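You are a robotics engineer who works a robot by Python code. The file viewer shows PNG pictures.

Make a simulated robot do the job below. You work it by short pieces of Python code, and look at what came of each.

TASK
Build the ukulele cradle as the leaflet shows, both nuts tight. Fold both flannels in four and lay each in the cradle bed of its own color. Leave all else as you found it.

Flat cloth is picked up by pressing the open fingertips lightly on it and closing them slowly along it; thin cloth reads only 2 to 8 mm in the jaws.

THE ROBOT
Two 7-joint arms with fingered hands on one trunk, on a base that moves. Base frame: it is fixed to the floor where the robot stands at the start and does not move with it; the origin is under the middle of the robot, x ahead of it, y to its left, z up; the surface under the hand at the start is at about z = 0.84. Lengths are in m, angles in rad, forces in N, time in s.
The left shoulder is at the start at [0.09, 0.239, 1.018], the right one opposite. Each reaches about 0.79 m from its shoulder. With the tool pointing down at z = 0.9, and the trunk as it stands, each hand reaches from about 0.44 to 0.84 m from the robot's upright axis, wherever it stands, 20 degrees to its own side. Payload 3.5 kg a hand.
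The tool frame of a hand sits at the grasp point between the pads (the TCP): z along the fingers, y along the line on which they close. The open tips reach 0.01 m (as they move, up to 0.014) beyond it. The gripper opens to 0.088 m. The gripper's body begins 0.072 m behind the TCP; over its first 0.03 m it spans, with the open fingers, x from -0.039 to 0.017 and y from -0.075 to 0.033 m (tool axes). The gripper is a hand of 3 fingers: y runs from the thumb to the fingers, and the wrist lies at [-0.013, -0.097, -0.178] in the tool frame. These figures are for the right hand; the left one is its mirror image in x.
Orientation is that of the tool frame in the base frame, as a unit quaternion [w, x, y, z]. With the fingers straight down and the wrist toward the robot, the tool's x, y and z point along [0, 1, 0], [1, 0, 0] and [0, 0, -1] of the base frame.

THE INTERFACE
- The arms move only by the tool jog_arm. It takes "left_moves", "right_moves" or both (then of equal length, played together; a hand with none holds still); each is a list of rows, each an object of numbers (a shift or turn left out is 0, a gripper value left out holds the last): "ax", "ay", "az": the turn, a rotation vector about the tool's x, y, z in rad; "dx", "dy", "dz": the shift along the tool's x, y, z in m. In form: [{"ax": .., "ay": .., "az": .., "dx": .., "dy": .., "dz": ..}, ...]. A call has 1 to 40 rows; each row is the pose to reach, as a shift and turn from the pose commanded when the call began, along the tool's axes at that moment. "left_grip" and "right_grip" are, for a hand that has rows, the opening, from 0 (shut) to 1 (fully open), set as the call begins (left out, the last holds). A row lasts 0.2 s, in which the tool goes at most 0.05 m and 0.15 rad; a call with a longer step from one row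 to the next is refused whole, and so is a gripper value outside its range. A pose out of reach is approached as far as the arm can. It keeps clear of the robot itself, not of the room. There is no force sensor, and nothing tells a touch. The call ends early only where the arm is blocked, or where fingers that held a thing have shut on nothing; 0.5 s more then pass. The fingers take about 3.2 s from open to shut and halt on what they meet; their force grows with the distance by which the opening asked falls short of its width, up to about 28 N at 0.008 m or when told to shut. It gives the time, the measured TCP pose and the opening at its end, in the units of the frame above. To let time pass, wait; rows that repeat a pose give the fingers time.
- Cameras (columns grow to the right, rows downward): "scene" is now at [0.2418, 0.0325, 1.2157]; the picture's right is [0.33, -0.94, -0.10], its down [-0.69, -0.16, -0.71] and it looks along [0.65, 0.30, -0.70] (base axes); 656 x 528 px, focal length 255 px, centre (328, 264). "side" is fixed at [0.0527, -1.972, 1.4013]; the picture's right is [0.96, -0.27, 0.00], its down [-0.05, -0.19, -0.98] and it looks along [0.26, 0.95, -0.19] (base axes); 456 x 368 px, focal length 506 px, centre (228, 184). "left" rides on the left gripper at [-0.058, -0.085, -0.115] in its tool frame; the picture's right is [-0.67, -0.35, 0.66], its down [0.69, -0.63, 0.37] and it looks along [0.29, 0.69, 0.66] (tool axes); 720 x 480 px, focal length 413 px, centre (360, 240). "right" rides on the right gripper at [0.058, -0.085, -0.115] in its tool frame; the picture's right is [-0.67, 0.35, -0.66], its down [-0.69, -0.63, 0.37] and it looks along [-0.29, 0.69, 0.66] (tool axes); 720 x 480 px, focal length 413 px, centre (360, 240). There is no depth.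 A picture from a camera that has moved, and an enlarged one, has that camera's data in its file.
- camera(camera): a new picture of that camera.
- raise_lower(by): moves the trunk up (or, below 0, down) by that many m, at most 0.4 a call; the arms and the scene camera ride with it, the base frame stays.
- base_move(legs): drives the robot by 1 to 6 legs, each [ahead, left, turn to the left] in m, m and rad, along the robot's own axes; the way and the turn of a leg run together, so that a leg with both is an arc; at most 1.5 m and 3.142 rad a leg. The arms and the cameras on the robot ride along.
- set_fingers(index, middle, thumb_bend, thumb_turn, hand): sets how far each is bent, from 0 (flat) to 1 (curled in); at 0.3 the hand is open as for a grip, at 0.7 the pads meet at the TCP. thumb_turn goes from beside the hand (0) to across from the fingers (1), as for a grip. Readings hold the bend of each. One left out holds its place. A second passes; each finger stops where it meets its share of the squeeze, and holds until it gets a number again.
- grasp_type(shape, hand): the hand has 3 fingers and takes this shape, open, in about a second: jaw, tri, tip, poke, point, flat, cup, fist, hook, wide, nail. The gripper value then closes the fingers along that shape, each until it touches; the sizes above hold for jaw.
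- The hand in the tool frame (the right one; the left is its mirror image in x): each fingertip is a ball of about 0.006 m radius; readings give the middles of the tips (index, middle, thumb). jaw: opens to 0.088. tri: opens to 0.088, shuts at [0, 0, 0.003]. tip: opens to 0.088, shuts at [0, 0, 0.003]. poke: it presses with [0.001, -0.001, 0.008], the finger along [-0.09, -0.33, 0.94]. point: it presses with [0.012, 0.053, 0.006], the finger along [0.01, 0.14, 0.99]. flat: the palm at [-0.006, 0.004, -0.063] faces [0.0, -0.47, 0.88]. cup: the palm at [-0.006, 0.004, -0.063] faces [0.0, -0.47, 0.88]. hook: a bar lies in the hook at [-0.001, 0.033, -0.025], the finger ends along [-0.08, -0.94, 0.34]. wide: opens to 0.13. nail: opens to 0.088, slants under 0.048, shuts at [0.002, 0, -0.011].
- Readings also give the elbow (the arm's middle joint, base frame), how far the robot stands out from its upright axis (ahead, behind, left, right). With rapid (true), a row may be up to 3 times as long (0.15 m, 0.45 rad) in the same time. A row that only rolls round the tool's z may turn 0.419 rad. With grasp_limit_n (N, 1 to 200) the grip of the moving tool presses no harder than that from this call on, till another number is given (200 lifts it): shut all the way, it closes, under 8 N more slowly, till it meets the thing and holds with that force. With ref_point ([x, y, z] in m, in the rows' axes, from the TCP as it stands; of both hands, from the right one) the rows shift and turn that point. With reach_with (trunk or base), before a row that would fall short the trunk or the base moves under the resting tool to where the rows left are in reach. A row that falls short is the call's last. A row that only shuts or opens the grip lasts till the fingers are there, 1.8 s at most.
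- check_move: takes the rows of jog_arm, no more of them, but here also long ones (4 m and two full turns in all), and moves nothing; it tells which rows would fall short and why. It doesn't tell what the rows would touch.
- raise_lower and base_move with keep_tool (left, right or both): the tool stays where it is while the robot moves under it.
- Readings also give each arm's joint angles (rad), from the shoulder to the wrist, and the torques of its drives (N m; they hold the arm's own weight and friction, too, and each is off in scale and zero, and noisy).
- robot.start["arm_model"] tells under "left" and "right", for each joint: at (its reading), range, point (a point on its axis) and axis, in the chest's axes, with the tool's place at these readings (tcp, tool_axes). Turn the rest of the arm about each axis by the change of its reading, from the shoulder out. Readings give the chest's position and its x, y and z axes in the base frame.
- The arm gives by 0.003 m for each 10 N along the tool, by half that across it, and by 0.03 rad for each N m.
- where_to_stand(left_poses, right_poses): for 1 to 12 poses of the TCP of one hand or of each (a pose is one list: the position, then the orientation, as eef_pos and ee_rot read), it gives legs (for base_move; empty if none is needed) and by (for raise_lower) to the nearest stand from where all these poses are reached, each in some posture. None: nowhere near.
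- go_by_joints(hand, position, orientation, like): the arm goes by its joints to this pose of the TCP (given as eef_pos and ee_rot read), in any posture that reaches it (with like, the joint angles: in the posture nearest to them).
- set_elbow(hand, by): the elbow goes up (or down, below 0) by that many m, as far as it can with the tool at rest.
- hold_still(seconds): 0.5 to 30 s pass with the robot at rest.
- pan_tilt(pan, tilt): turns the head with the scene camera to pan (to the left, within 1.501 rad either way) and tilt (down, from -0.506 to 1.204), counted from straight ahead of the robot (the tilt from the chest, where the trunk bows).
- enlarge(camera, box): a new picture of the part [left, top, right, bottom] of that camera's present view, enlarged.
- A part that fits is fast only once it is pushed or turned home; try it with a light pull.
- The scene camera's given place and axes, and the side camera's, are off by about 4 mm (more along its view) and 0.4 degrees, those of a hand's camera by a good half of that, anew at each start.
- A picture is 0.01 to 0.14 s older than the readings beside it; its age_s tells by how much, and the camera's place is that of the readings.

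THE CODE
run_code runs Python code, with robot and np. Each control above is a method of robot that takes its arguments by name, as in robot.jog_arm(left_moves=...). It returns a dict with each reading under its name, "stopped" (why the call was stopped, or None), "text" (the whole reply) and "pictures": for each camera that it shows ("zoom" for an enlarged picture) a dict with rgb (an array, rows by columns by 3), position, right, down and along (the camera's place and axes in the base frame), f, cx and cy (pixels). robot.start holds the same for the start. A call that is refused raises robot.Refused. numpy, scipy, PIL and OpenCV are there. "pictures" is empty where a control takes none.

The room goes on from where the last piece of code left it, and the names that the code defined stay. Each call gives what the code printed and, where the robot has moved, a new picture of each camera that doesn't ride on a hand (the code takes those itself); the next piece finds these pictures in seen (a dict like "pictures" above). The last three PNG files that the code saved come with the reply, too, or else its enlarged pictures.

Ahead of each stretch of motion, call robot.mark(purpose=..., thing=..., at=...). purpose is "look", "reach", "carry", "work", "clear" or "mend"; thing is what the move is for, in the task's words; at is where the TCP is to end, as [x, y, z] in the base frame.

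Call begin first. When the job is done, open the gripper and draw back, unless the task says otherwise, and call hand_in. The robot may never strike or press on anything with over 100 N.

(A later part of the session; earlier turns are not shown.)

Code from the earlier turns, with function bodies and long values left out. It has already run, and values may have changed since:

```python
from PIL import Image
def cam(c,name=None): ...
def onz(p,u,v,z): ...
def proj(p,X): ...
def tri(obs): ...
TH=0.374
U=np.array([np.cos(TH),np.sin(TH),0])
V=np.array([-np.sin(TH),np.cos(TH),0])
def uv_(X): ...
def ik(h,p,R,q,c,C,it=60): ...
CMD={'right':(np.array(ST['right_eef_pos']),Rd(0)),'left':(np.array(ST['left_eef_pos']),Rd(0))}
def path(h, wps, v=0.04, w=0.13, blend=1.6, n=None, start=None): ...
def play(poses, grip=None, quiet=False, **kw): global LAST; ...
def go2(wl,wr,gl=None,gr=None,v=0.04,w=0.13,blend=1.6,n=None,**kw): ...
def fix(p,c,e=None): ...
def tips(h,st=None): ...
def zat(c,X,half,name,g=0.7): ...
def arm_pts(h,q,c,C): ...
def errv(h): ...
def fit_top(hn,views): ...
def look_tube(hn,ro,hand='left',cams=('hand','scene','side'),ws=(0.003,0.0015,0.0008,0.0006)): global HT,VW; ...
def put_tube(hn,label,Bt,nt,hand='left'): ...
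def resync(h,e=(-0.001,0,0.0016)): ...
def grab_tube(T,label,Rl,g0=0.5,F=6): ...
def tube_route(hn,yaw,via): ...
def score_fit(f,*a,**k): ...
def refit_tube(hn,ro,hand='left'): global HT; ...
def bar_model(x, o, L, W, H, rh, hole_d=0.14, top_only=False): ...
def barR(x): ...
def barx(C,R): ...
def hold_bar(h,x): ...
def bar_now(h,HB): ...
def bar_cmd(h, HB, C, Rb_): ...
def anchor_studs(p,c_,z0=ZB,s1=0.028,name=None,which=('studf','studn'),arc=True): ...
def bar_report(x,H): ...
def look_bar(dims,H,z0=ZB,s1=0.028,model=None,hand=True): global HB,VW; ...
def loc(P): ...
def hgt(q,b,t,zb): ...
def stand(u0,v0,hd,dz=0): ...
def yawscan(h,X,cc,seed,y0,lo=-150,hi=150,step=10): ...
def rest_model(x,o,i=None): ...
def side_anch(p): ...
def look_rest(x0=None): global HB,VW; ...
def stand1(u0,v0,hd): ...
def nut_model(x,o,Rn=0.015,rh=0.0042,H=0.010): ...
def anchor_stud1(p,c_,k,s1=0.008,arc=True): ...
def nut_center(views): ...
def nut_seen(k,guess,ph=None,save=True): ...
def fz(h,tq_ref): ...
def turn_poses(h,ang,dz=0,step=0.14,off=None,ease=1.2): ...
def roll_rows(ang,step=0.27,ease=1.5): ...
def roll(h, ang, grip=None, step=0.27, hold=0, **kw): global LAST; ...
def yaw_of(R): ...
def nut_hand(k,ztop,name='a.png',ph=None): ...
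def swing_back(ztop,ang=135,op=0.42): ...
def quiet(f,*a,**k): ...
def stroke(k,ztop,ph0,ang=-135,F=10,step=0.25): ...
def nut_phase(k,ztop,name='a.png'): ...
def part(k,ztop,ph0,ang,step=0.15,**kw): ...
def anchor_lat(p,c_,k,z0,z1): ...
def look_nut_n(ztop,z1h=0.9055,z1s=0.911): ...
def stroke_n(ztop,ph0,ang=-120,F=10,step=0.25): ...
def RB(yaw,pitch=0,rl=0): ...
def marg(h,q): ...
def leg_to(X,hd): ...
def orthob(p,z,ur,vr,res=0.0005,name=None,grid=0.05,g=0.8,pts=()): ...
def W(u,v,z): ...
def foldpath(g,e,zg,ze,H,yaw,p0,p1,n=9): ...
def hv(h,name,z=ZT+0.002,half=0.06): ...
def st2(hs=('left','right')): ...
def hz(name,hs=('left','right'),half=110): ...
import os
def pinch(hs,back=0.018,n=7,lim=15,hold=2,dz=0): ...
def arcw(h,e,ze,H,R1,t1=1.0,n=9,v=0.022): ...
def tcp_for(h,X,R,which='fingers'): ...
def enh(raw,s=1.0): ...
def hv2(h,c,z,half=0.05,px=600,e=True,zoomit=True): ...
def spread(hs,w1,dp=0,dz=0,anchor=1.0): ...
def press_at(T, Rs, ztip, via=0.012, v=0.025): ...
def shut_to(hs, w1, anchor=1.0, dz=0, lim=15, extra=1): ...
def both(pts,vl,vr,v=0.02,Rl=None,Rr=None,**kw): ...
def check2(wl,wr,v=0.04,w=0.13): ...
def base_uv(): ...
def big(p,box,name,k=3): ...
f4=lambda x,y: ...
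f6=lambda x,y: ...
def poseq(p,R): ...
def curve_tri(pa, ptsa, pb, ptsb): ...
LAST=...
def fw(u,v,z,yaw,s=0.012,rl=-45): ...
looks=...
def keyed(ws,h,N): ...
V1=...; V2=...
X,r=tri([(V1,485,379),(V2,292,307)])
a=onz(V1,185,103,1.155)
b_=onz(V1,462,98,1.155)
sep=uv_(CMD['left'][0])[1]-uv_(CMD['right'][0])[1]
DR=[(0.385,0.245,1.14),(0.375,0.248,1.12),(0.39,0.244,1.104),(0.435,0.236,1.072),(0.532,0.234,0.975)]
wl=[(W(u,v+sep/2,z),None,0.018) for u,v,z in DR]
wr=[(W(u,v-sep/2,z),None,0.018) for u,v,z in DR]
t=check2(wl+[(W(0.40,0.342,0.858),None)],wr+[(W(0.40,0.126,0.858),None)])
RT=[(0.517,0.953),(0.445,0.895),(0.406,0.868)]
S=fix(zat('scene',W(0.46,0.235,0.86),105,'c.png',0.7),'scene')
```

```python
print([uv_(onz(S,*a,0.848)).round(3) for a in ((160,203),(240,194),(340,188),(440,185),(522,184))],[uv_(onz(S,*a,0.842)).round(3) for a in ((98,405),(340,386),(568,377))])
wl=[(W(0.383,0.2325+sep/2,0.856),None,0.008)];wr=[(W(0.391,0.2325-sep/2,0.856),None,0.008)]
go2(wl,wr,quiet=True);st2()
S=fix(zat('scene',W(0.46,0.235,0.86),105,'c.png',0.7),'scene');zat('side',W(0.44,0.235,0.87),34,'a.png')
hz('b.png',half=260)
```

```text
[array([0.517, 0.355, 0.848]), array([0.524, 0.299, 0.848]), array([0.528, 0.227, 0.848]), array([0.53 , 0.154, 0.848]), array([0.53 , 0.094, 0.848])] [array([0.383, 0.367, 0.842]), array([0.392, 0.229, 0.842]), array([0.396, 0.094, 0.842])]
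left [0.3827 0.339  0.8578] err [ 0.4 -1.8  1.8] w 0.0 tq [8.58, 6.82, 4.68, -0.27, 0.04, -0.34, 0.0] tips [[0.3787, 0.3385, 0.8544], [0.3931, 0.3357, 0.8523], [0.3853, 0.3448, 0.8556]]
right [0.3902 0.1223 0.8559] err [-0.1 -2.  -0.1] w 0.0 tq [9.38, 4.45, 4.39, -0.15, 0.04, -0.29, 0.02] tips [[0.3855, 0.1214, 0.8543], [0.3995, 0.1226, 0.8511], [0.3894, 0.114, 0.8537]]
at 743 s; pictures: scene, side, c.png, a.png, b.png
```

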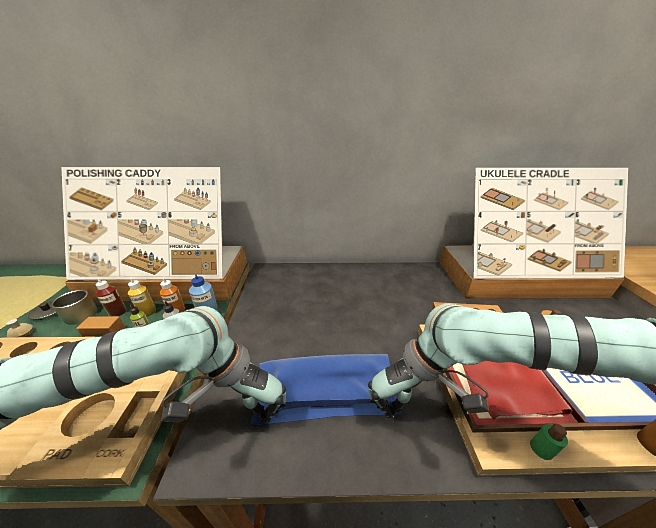

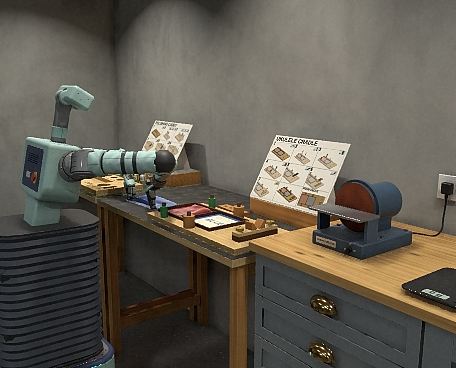

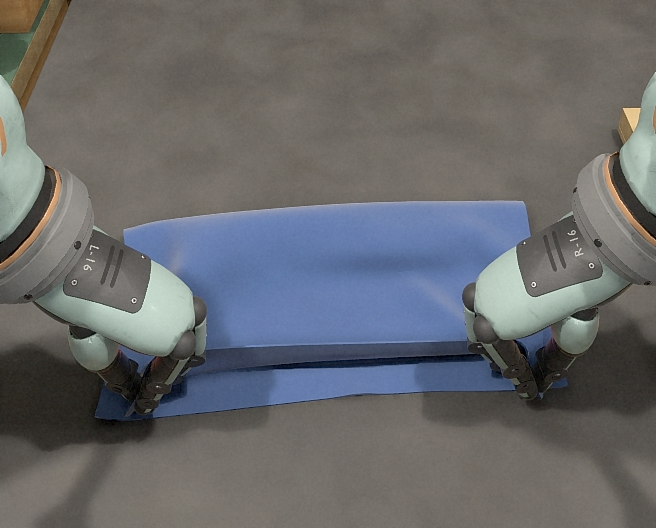

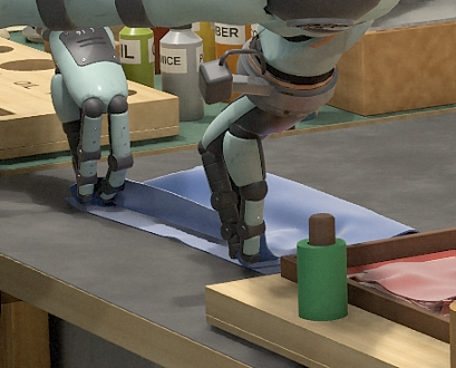

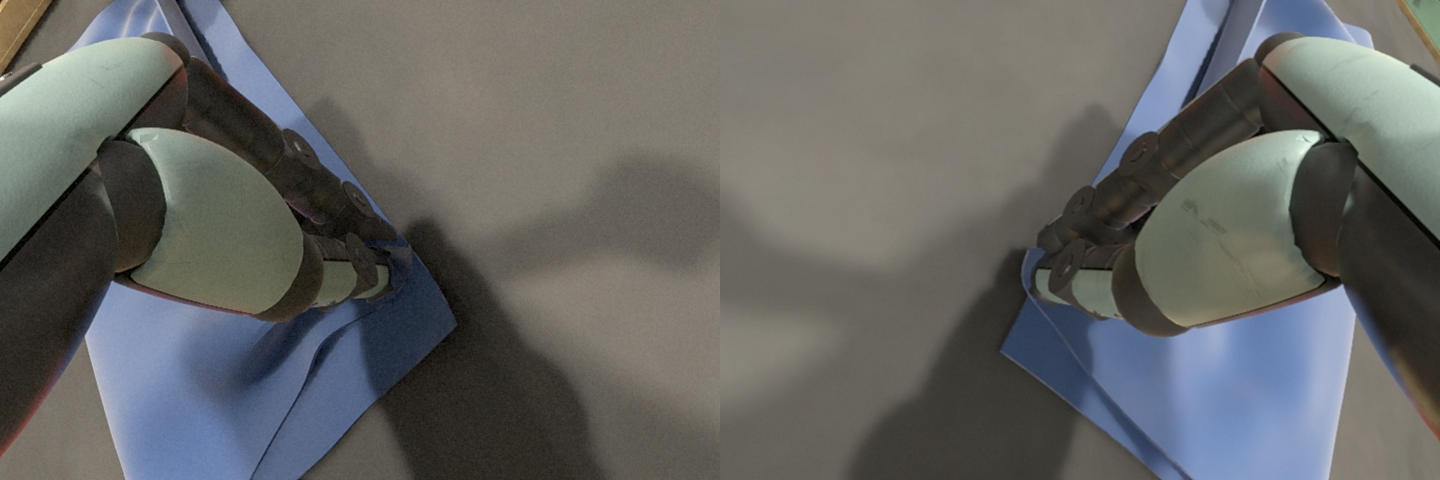

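```python
robot.mark(purpose='clear',thing='blue flannel',at=W(0.38,0.09,0.895).tolist())
pl0,pr0=CMD['left'][0],CMD['right'][0]
wl=[(pl0+0.012*V+[0,0,0.003],None,0.003),(pl0+0.034*V-0.004*U+[0,0,0.003],None,0.008),(pl0+0.04*V-0.012*U+[0,0,0.04],None,0.016)]
wr=[(pr0-0.012*V+[0,0,0.002],None,0.003),(pr0-0.034*V-0.004*U+[0,0,0.002],None,0.008),(pr0-0.04*V-0.012*U+[0,0,0.04],None,0.016)]
print(check2(wl,wr))
go2(wl,wr,gl=0.25,gr=0.25,quiet=True);st2()
S=fix(zat('scene',W(0.45,0.235,0.86),105,'c.png',0.7),'scene');zat('side',W(0.44,0.235,0.87),34,'a.png')
hz('b.png',half=300)
```

```text
every row is in reach
left fingertips at the last pose, as now bent (base frame): [[0.203, 0.487, 0.893], [0.217, 0.49, 0.891], [0.207, 0.495, 0.894]]
right fingertips at the last pose, as now bent (base frame): [[0.318, 0.212, 0.894], [0.331, 0.219, 0.891], [0.324, 0.207, 0.894]]
left [0.3709 0.3802 0.896 ] err [ 0.2 -0.6  0. ] w 0.0218 tq [9.98, 5.19, 5.72, -0.36, 0.19, 0.27, 0.0] tips [[0.3659, 0.3642, 0.8923], [0.3803, 0.3633, 0.8913], [0.3706, 0.398, 0.8946]]
right [0.3779 0.0822 0.8957] err [-0.4 -2.2 -0.3] w 0.0238 tq [9.04, 2.74, 4.71, -0.04, 0.29, 0.06, 0.0] tips [[0.373, 0.0978, 0.8915], [0.3871, 0.0994, 0.8909], [0.3771, 0.0643, 0.8956]]
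at 746 s; pictures: scene, side, c.png, a.png, b.png
```

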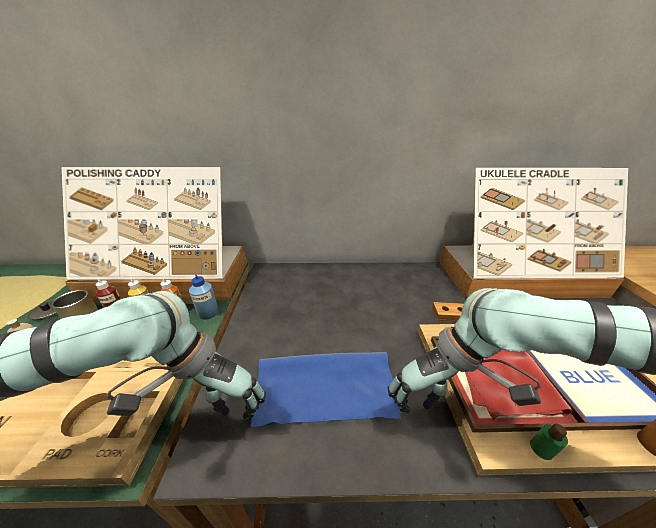

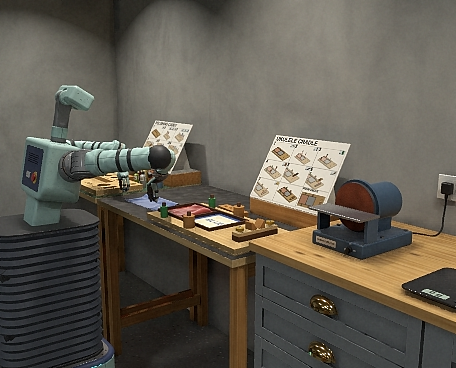

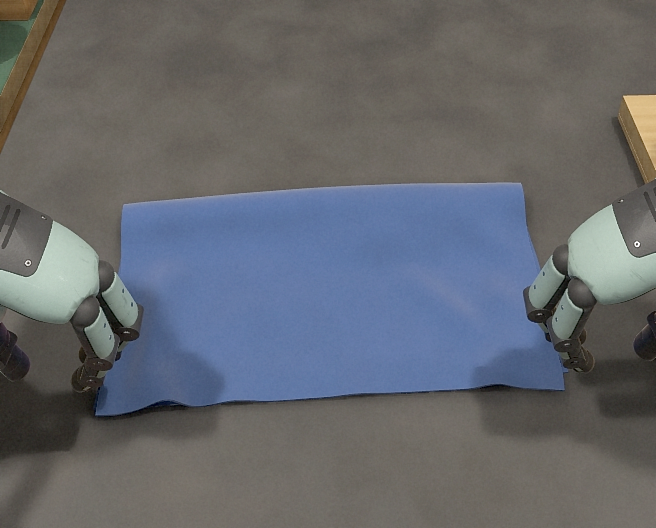

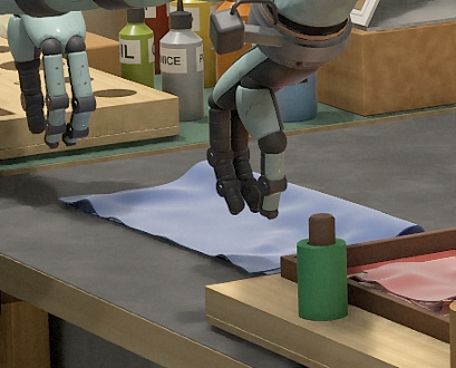

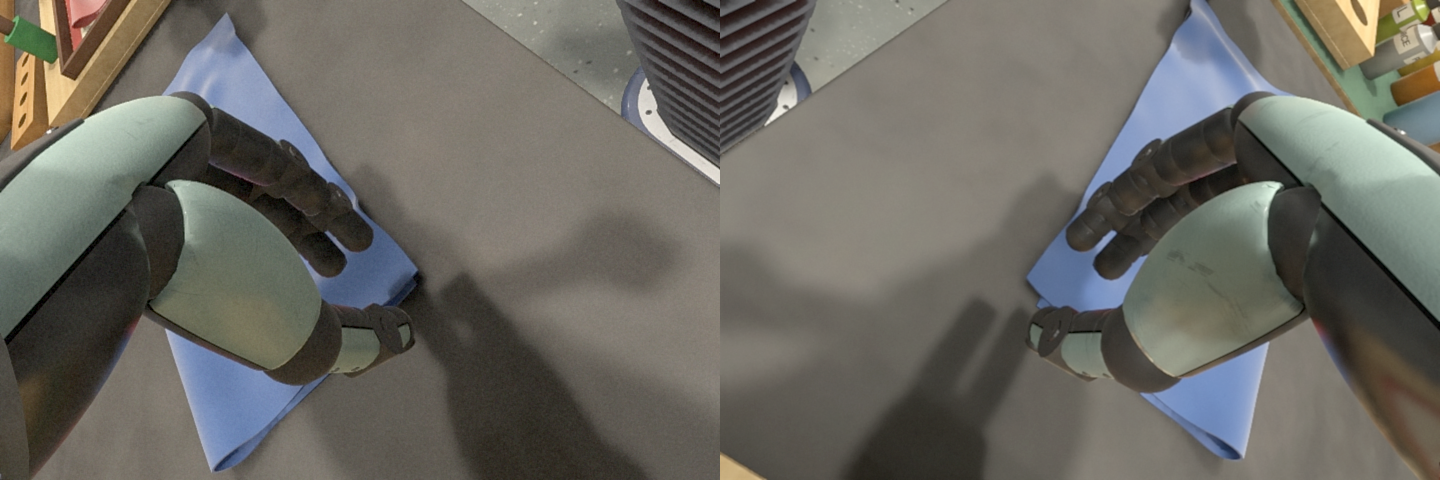

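```python
orthob(S,0.844,(0.35,0.55),(0.07,0.40),res=0.0004,grid=0.02,name='a.png')
for n,a,z in (('NL',(96,415),0.845),('NR',(564,390),0.843),('FL',(122,205),0.853),('FR',(521,183),0.853),('Nm',(330,398),0.843),('Fm',(322,187),0.851)): print(n,uv_(onz(S,*a,z)).round(4))
print(base_uv())
```

```text
NL [0.3701 0.3652 0.845 ]
NR [0.3814 0.1002 0.843 ]
FL [0.5018 0.378  0.853 ]
FR [0.5173 0.0979 0.853 ]
Nm [0.3786 0.2348 0.843 ]
Fm [0.517  0.2397 0.851 ]
(array([-0.053 ,  0.2383]), 0.361)
at 746 s; pictures: a.png
```

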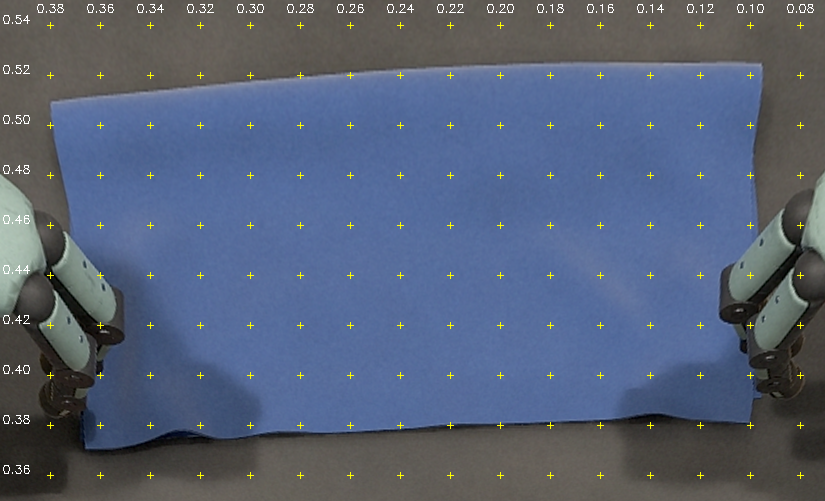

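```python
cc=stand1(-0.057,-0.20,TH)
for h,u,y,pt in (('left',0.49,-90,-1),('right',0.395,90,1)):
    q=LAST[h+'_joint angles'];s=''
    for v,z,p_ in ((-0.2,1.06,0),(-0.27,0.95,8),(-0.34,0.89,15),(-0.375,0.90,2),(-0.375,0.95,0)):
        q,e=ik(h,W(u,v,z),RB(y,p_*pt),q,*cc,100);s+=' | q4 %.2f e%.3f m%.2f elb %s'%(q[3],e,marg(h,q),uv_(arm_pts(h,q,*cc)[3]).round(2))
    print(h,s)
GL,GR=(0.494,0.2375),(0.399,0.2330)
robot.mark(purpose='reach',thing='blue flannel',at=W(*GR,0.85).tolist())
wl=[(W(0.47,0.33,0.895),RB(-88,1.0)),(W(*GL,0.874),RB(-87.5,1.0)),(W(*GL,0.862),None,0.01)]
wr=[(W(0.392,0.15,0.893),RB(92,1.0)),(W(*GR,0.874),RB(92.5,1.0)),(W(*GR,0.862),None,0.01)]
t=check2(wl+[(W(*GL,0.849),None),(W(*GL,1.06),None)],wr+[(W(*GR,0.849),None),(W(*GR,1.06),None)]);print(t)
if t.startswith('every row'):
    go2(wl,wr,gl=0.68,gr=0.68,v=0.025,n=11,quiet=True);st2()
    go2([(W(*GL,0.8498),None,0.006)],[(W(*GR,0.8498),None,0.006)],quiet=True);st2()
    robot.mark(purpose='work',thing='blue flannel',at=W(*GR,1.06).tolist())
    shut_to(['left','right'],0.026,anchor=0);st2()
    hz('b.png',half=220)
    zat('scene',W(0.44,0.235,0.86),100,'a.png');zat('side',W(0.44,0.23,0.87),34,'c.png');None
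```

```text
left  | q4 1.30 e0.000 m0.44 elb [0.33 0.11 1.14] | q4 1.18 e0.000 m0.68 elb [0.34 0.04 1.1 ] | q4 0.76 e0.000 m0.51 elb [ 0.32 -0.07  1.08] | q4 0.81 e0.000 m0.53 elb [ 0.33 -0.06  1.07] | q4 0.85 e0.000 m0.57 elb [ 0.33 -0.05  1.09]
right  | q4 1.78 e0.000 m0.39 elb [ 0.3  -0.56  1.2 ] | q4 1.98 e0.000 m0.54 elb [ 0.26 -0.64  1.12] | q4 1.95 e0.000 m0.37 elb [ 0.21 -0.68  1.08] | q4 1.97 e0.000 m0.46 elb [ 0.21 -0.68  1.12] | q4 1.97 e0.000 m0.38 elb [ 0.21 -0.68  1.14]
every row is in reach
left fingertips at the last pose, as now bent (base frame): [[0.375, 0.383, 1.057], [0.388, 0.388, 1.057], [0.366, 0.417, 1.057]]
right fingertips at the last pose, as now bent (base frame): [[0.275, 0.374, 1.057], [0.288, 0.38, 1.057], [0.294, 0.344, 1.058]]
left [0.4939 0.2362 0.8621] err [ 0.4 -1.3  0.1] w 0.061 tq [13.16, 3.85, 5.88, 0.9, 0.13, 0.36, 0.0] tips [[0.4899, 0.2004, 0.8595], [0.5041, 0.2005, 0.86], [0.4928, 0.2731, 0.8588]]
right [0.3978 0.2306 0.8616] err [-0.3 -2.7 -0.4] w 0.0576 tq [10.84, 3.37, 5.33, 0.41, 0.21, 0.2, -0.02] tips [[0.3912, 0.2661, 0.8591], [0.4059, 0.2656, 0.8591], [0.3992, 0.1946, 0.859]]
left [0.4937 0.2369 0.8513] err [-0.1 -0.7  1.5] w 0.061 tq [12.64, 3.48, 4.56, 0.65, 0.08, 0.06, 0.03] tips [[0.4897, 0.2012, 0.8486], [0.5039, 0.2012, 0.8492], [0.4926, 0.2739, 0.848]]
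right [0.3972 0.2313 0.8514] err [-1.  -2.3  1.6] w 0.0576 tq [9.75, 2.49, 3.7, 0.37, 0.0, -0.12, -0.01] tips [[0.3907, 0.2667, 0.8487], [0.4054, 0.2662, 0.8488], [0.3989, 0.1939, 0.8489]]
left [0.4934 0.2364 0.8517] err [-0.2 -1.3  1.9] w 0.0086 tq [12.11, 4.01, 4.51, 0.19, -0.12, -0.13, -0.06] tips [[0.4882, 0.2301, 0.8484], [0.5033, 0.2275, 0.8485], [0.4928, 0.2485, 0.8497]]
right [0.3971 0.2314 0.8517] err [-1.2 -2.2  1.9] w 0.0122 tq [9.6, 2.69, 3.58, 0.33, -0.07, -0.26, -0.06] tips [[0.3922, 0.241, 0.8494], [0.4056, 0.243, 0.848], [0.3981, 0.2209, 0.8494]]
at 753 s; pictures: scene, side, b.png, a.png, c.png
```

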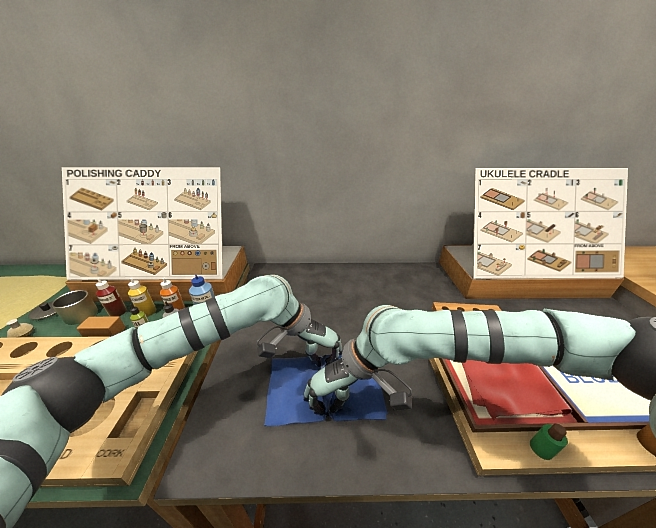

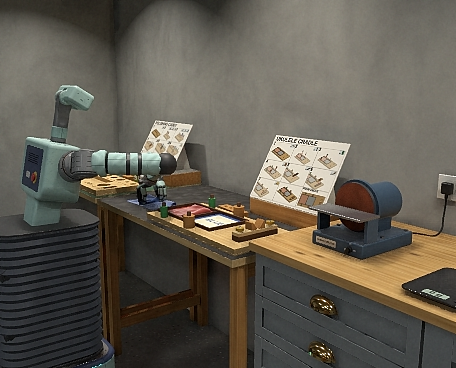

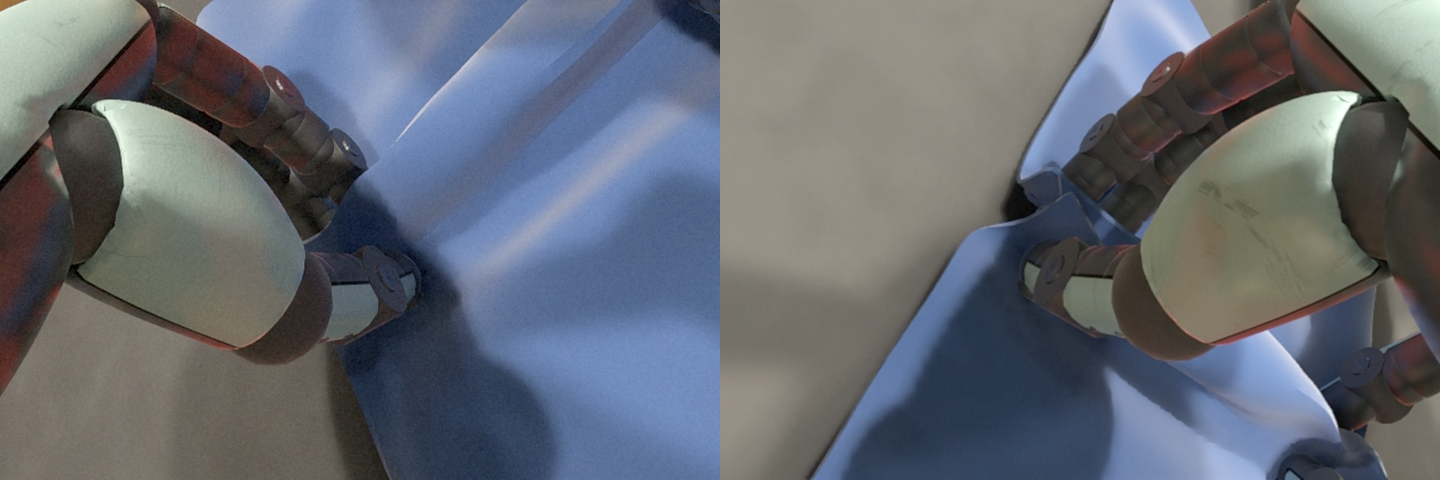

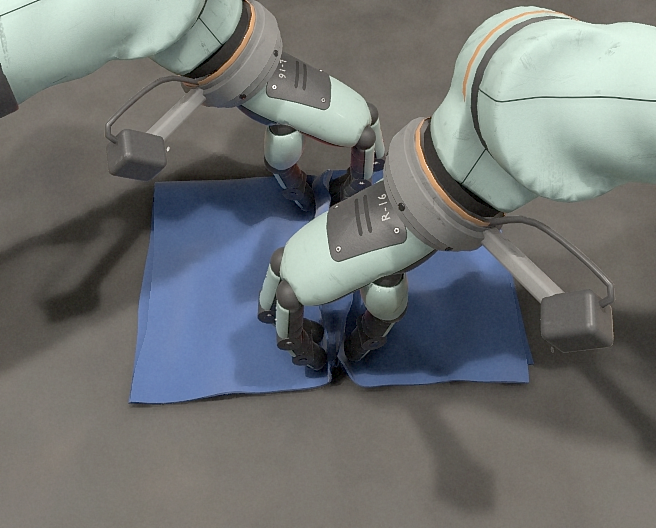

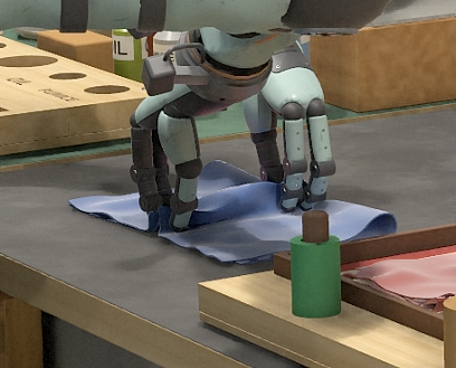

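```python
zat('scene',W(0.39,0.232,0.855),54.6,'t.png',0.5);Image.open('t.png').crop((200,160,460,370)).resize((1040,840),Image.LANCZOS).save('a.png')
zat('right',W(0.385,0.232,0.855),70,'b.png',0.5)
zat('left',W(0.44,0.235,0.86),200,'c.png',0.5);os.remove('t.png')
```

```text
at 753 s; pictures: a.png, b.png, c.png
```

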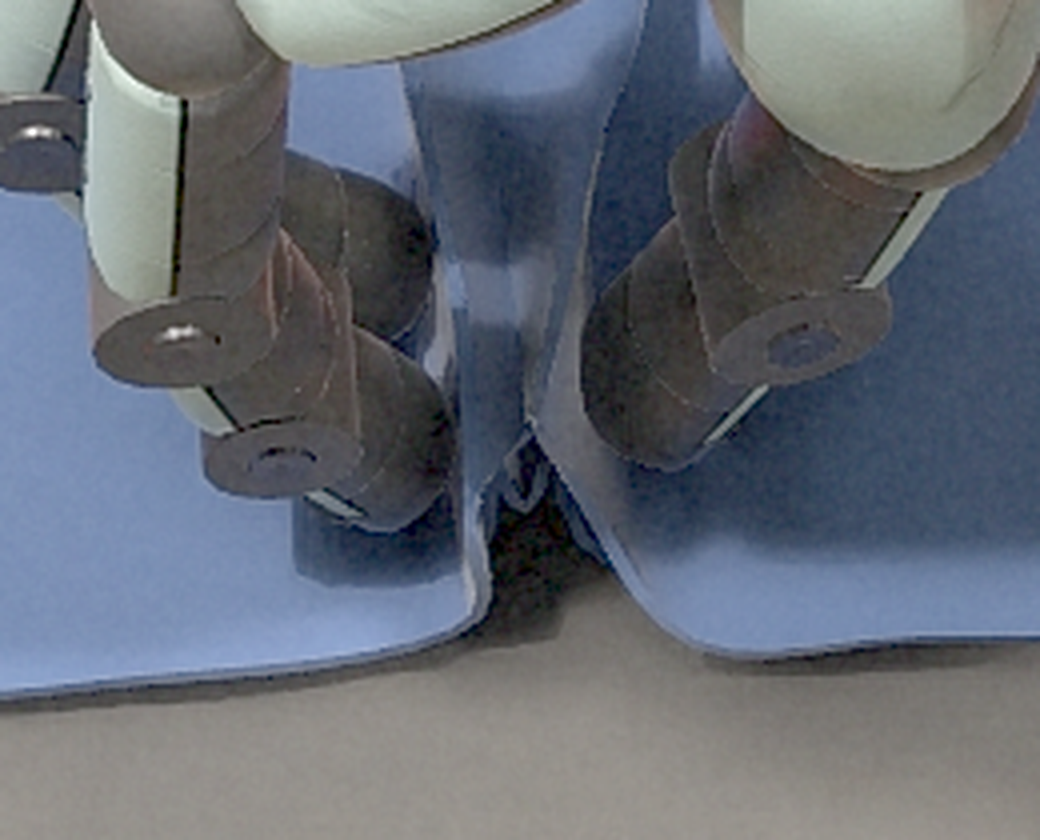

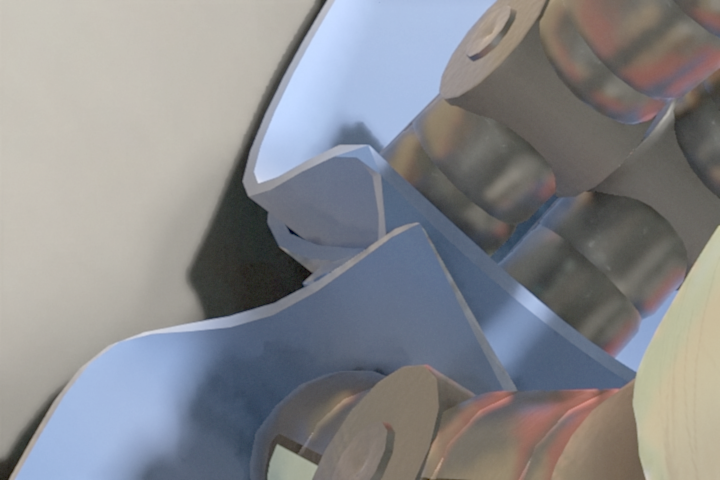

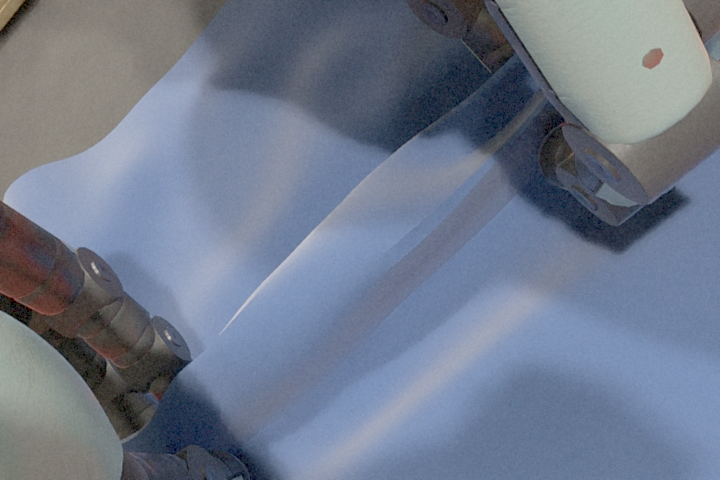

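```python
robot.mark(purpose='mend',thing='blue flannel',at=W(*GR,0.86).tolist())
shut_to(['left'],0.0,anchor=0,dz=0.001,lim=9,extra=2)
pl0,pr0=CMD['left'][0],CMD['right'][0]
pr1=pr0+0.002*V
Pl=[(pl0,CMD['left'][1])]*4+path('left',[(pl0+[0,0,0.04],None,0.008)],n=7)
Pr=[(pr0,CMD['right'][1])]*5+path('right',[(pr1+[0,0,0.004],None,0.002)],n=6)
print(len(Pl),len(Pr))
play({'left':Pl,'right':Pr},{'right':0.48},True);st2()
zat('scene',W(0.42,0.232,0.86),70,'a.png',0.6)
hz('b.png',half=220);zat('side',W(0.44,0.23,0.87),34,'c.png');None
```

```text
11 11
left [0.4935 0.2361 0.8908] err [ 0.  -1.5  0. ] w 0.0024 tq [13.47, 4.71, 6.2, 0.76, 0.21, 0.39, -0.04] tips [[0.4875, 0.2321, 0.8877], [0.5034, 0.2316, 0.8873], [0.492, 0.2448, 0.889]]
right [0.3982 0.2326 0.8535] err [ 0.1 -2.5 -0.3] w 0.0242 tq [10.77, 3.11, 5.23, 0.72, 0.13, 0.15, 0.05] tips [[0.3927, 0.2525, 0.8503], [0.4058, 0.2511, 0.8511], [0.3989, 0.2147, 0.8502]]
at 757 s; pictures: scene, side, a.png, b.png, c.png
```

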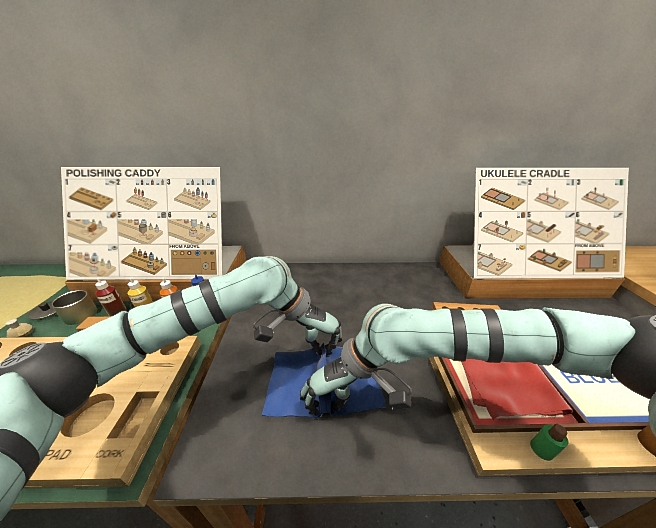

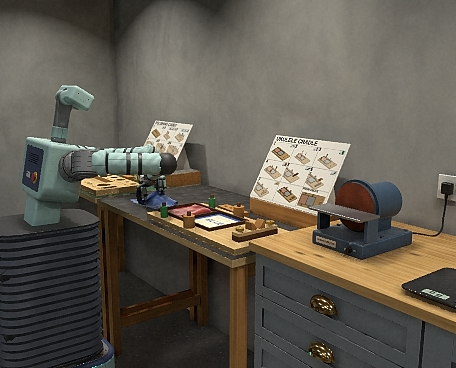

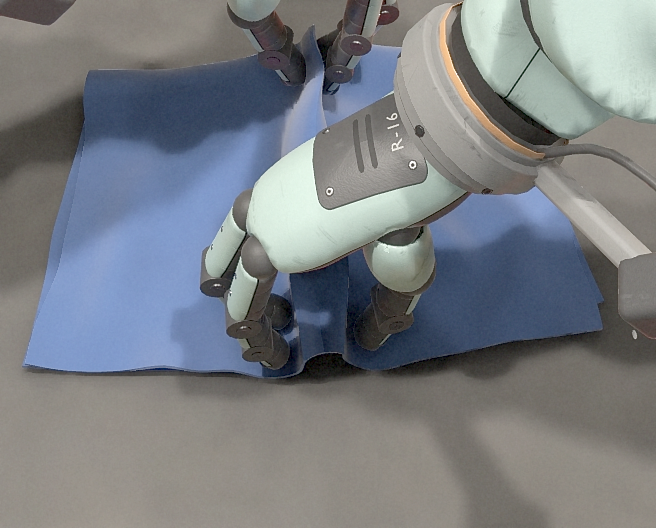

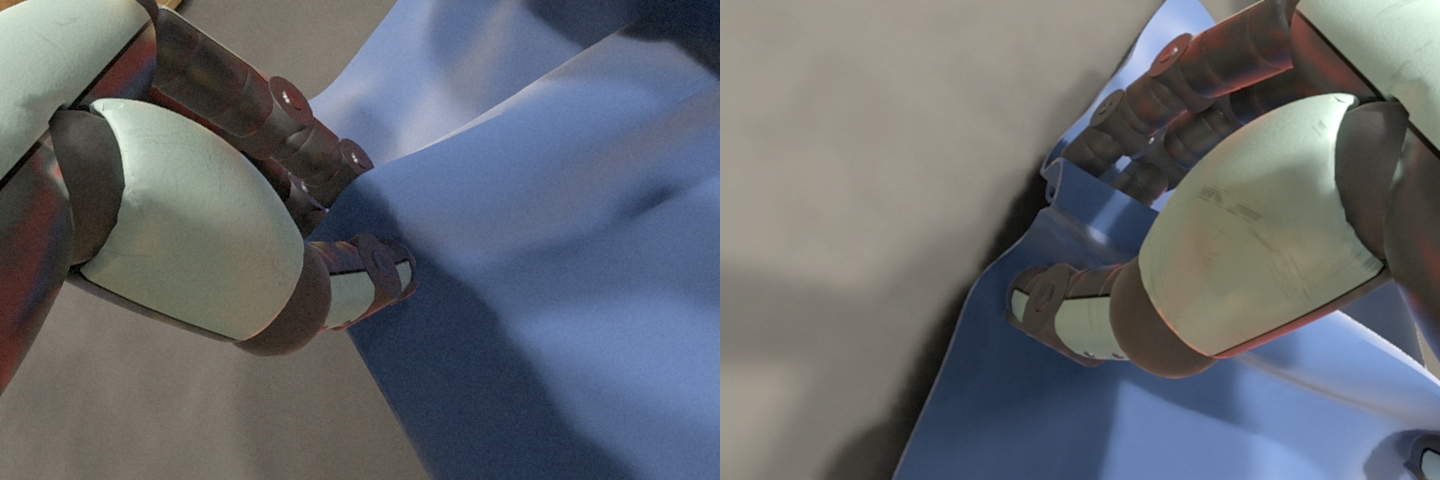

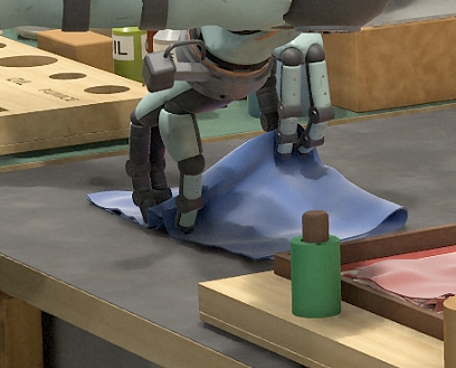

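```python
pl0,pr0=CMD['left'][0],CMD['right'][0]
go2([(pl0+[0,0,0.025]-0.004*U,None,0.006)],[(pr0+[0,0,0.012]+0.006*U,None,0.003)],gr=0.6,n=7,quiet=True);st2()
zat('scene',W(0.42,0.232,0.86),70,'a.png',0.6)
hz('b.png',half=220);zat('side',W(0.44,0.23,0.87),34,'c.png');None
```

```text
left [0.4901 0.2366 0.9159] err [ 0.4 -0.8  0.1] w 0.0024 tq [14.09, 3.66, 6.25, 0.4, 0.21, 0.35, -0.02] tips [[0.4842, 0.2325, 0.9128], [0.5, 0.232, 0.9124], [0.4886, 0.2452, 0.9141]]
right [0.4041 0.233  0.8655] err [-0.1 -2.2 -0.3] w 0.0526 tq [10.85, 2.84, 5.29, 0.58, 0.17, 0.2, 0.03] tips [[0.3977, 0.2646, 0.8623], [0.4114, 0.2655, 0.863], [0.4053, 0.2002, 0.8618]]
at 759 s; pictures: scene, side, a.png, b.png, c.png
```

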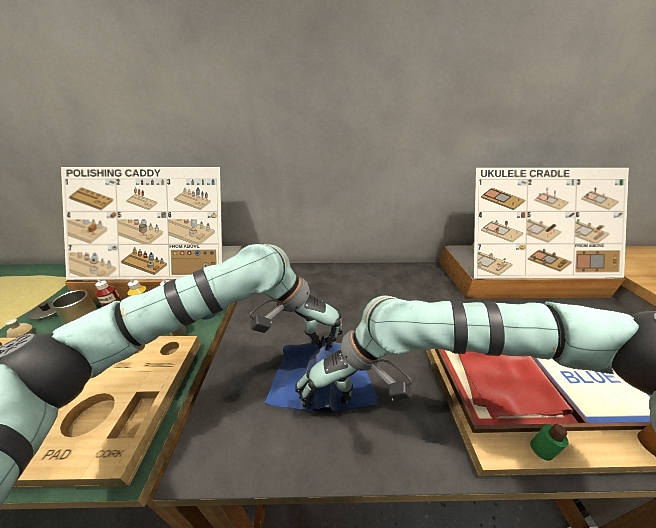

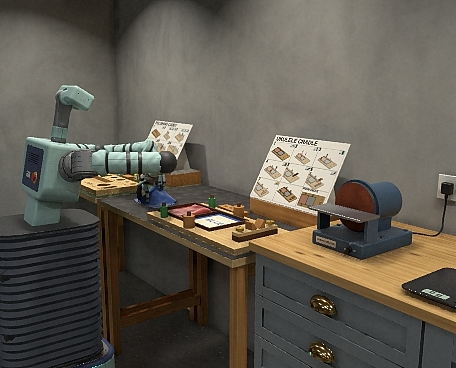

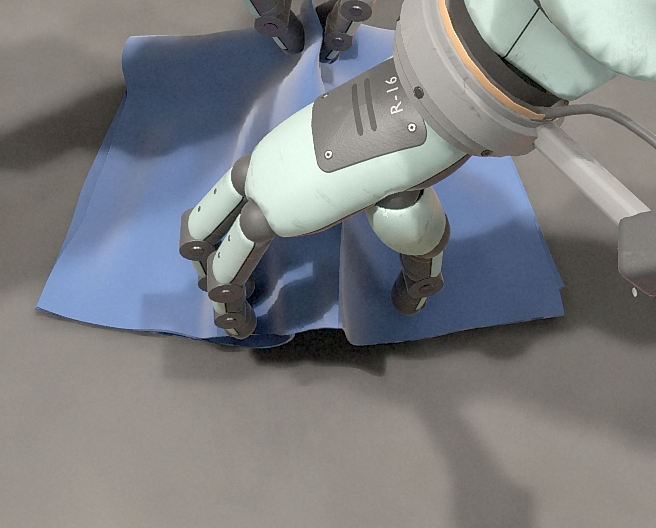

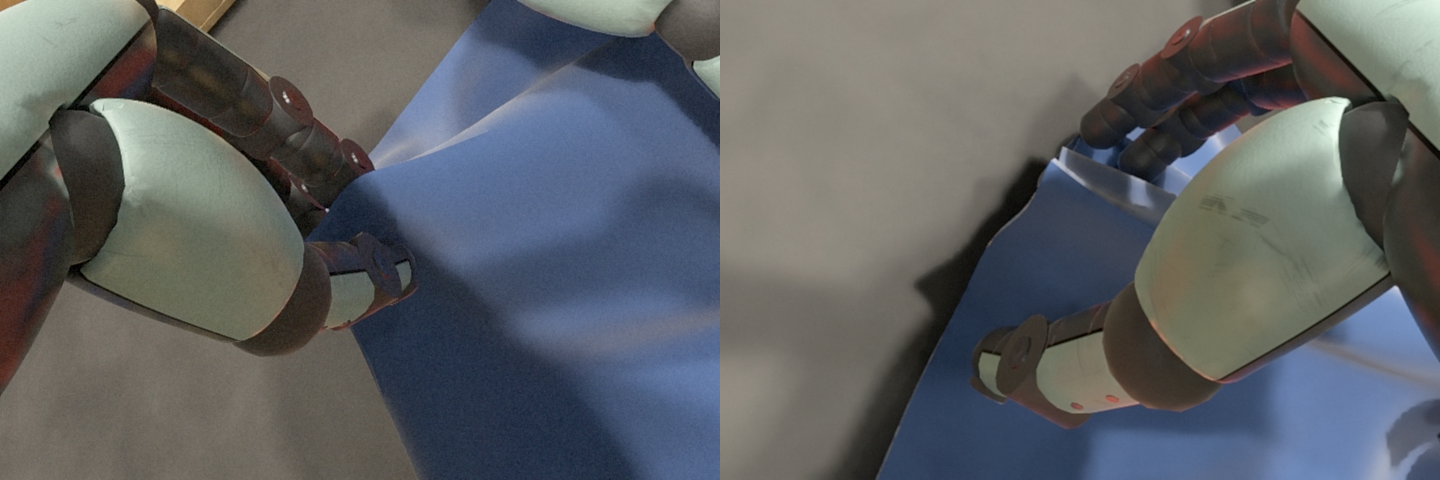

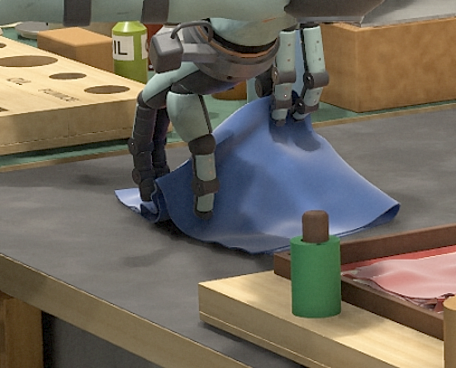

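```python
st2(['left','right'])
```

```text
left [0.4901 0.2366 0.9159] err [ 0.4 -0.8  0.1] w 0.0024 tq [14.09, 3.66, 6.25, 0.4, 0.21, 0.35, -0.02] tips [[0.4842, 0.2325, 0.9128], [0.5, 0.232, 0.9124], [0.4886, 0.2452, 0.9141]]
right [0.4041 0.233  0.8655] err [-0.1 -2.2 -0.3] w 0.0526 tq [10.85, 2.84, 5.29, 0.58, 0.17, 0.2, 0.03] tips [[0.3977, 0.2646, 0.8623], [0.4114, 0.2655, 0.863], [0.4053, 0.2002, 0.8618]]
at 759 s; pictures: none, as the robot has not moved
```

```python
looks(W(0.42,0.24,0.86))
```

```text
at 759 s; pictures: a.png, c.png, b.png
```

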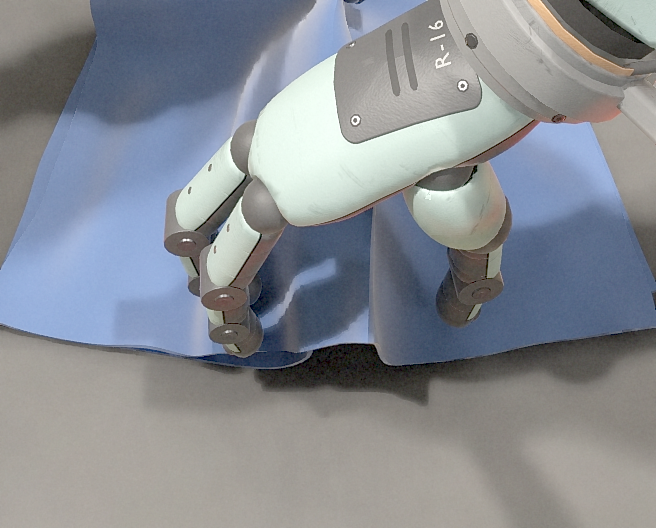

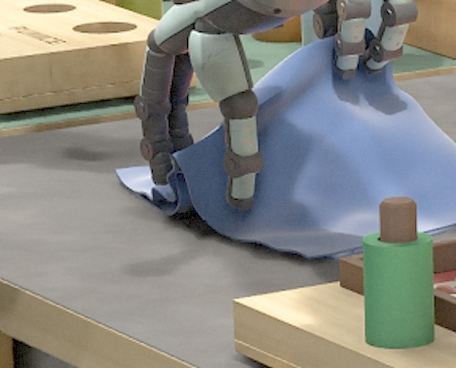

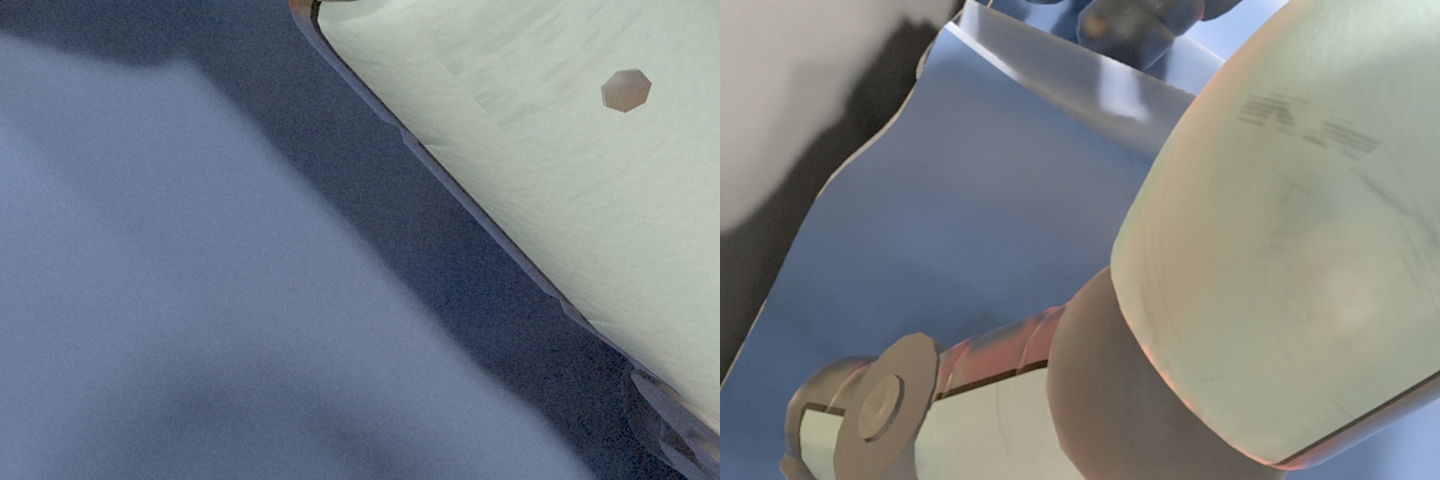

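```python
X=W(0.395,0.24,0.86)
V1=fix(zat('scene',X,25,'a.png',0.5),'scene');V2=fix(zat('side',X,12,'c.png',0.5),'side');V4=fix(zat('right',X,140,'b.png',0.5),'right')
for V_ in (V1,V2,V4): print(uv_(np.array(V_['position'])).round(3),V_['f'],V_['cx'],V_['cy'])
for t in tips('right'): print(proj(V1,t).round(),proj(V2,t).round(),proj(V4,t).round())
```

```text
[0.145 0.235 1.321] 3341.5 393.6 -1612.2
[-0.67  -1.855  1.403] 8088.6 1620.0 -88.0
[0.348 0.143 0.979] 1062.4 444.9 98.6
[144. 239.] [201. 159.] [444. 146.]
[141. 139.] [241. 150.] [502. 198.]
[609. 181.] [328. 197.] [289. 513.]
at 759 s; pictures: a.png, c.png, b.png
```

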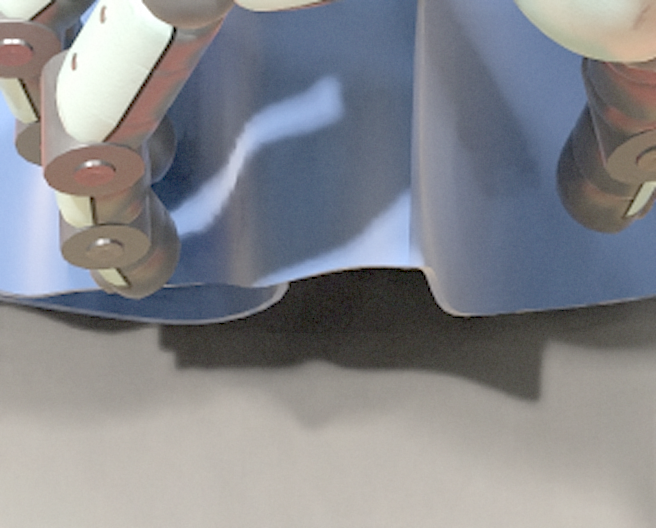

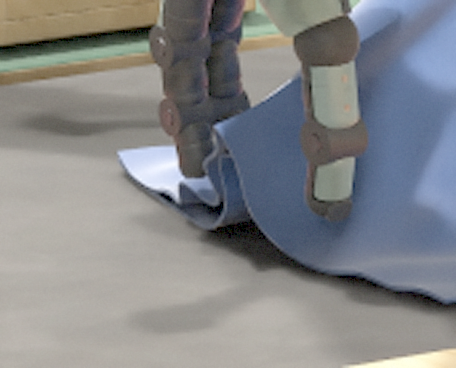

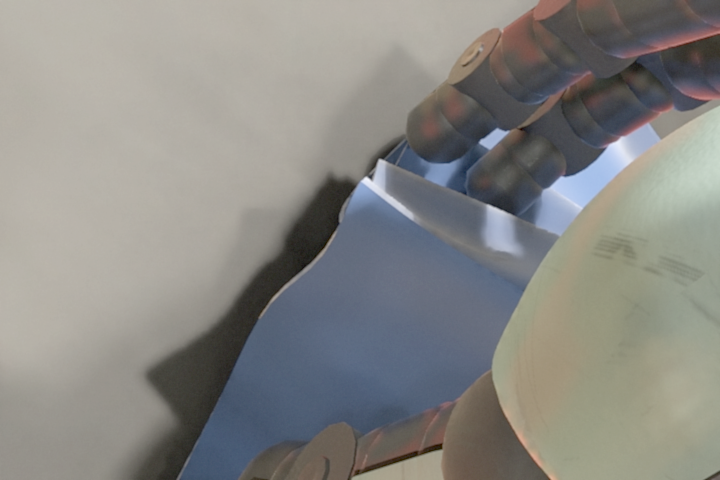

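```python
def T(obs):
    X,r=tri(obs);print(uv_(X).round(4),(r*1000).round(1))
T([(V1,420,267),(V2,216,125),(V4,365,180)])
T([(V1,420,267),(V4,365,180)])
T([(V1,250,285),(V4,381,160)])
T([(V1,250,285),(V2,204,165)])
T([(V1,460,316),(V4,300,275)])
T([(V1,287,287),(V2,225,205)])
T([(V1,200,322),(V2,205,227)])
curve_tri(V1,[(420,267),(435,295),(460,316),(550,308),(650,298)],V2,[(216,125),(235,165),(247,205),(280,250),(330,275),(360,277),(420,295)]);
curve_tri(V1,[(420,267),(370,267),(320,275),(250,285),(180,285),(60,293)],V2,[(216,125),(215,150),(204,165),(218,190),(216,205),(185,203),(180,185),(165,195),(120,152)]);
```

```text
[0.3831 0.2276 0.8819] [0.5 1.3 1.6]
[0.3816 0.2272 0.8843] [0. 0.]
[0.3893 0.2497 0.8651] [0.5 0.5]
[0.3909 0.2497 0.864 ] [0.4 0.4]
[0.386  0.222  0.8672] [1.5 1.5]
[0.3958 0.2452 0.8525] [0.5 0.5]
[0.3956 0.2576 0.8436] [0.7 0.7]
(420, 267) [229. 153.] [0.388  0.227  0.8725] [0. 0.]
(435, 295) [258. 221.] [0.3955 0.2246 0.8516] [0. 0.]
(460, 316) [247. 205.] [0.3899 0.2213 0.8575] [0.0004 0.0004]
(550, 308) [219. 131.] [0.3765 0.2106 0.8837] [0. 0.]
(650, 298) [323. 272.] [0.4    0.194  0.8416] [0. 0.]
(420, 267) [216. 130.] [0.384  0.2271 0.8798] [0. 0.]
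(370, 267) [215. 142.] [0.387  0.2336 0.8745] [0. 0.]
(320, 275) [211. 155.] [0.3889 0.2403 0.8692] [0. 0.]
(250, 285) [217. 194.] [0.3955 0.2501 0.8547] [0. 0.]
(180, 285) [212. 205.] [0.3985 0.2601 0.8491] [0. 0.]
(60, 293) [182. 194.] [0.3974 0.2767 0.8495] [0. 0.]
at 759 s; pictures: none, as the robot has not moved
```

```python
X=W(0.42,0.24,0.86)
V1=fix(zat('scene',X,75,'a.png',0.5),'scene');V2=fix(zat('side',X,26,'c.png',0.5),'side')
orthob(V1,0.842,(0.36,0.54),(0.09,0.39),0.0003,'b.png',0.02,0.6);
```

```text
at 759 s; pictures: a.png, c.png, b.png
```

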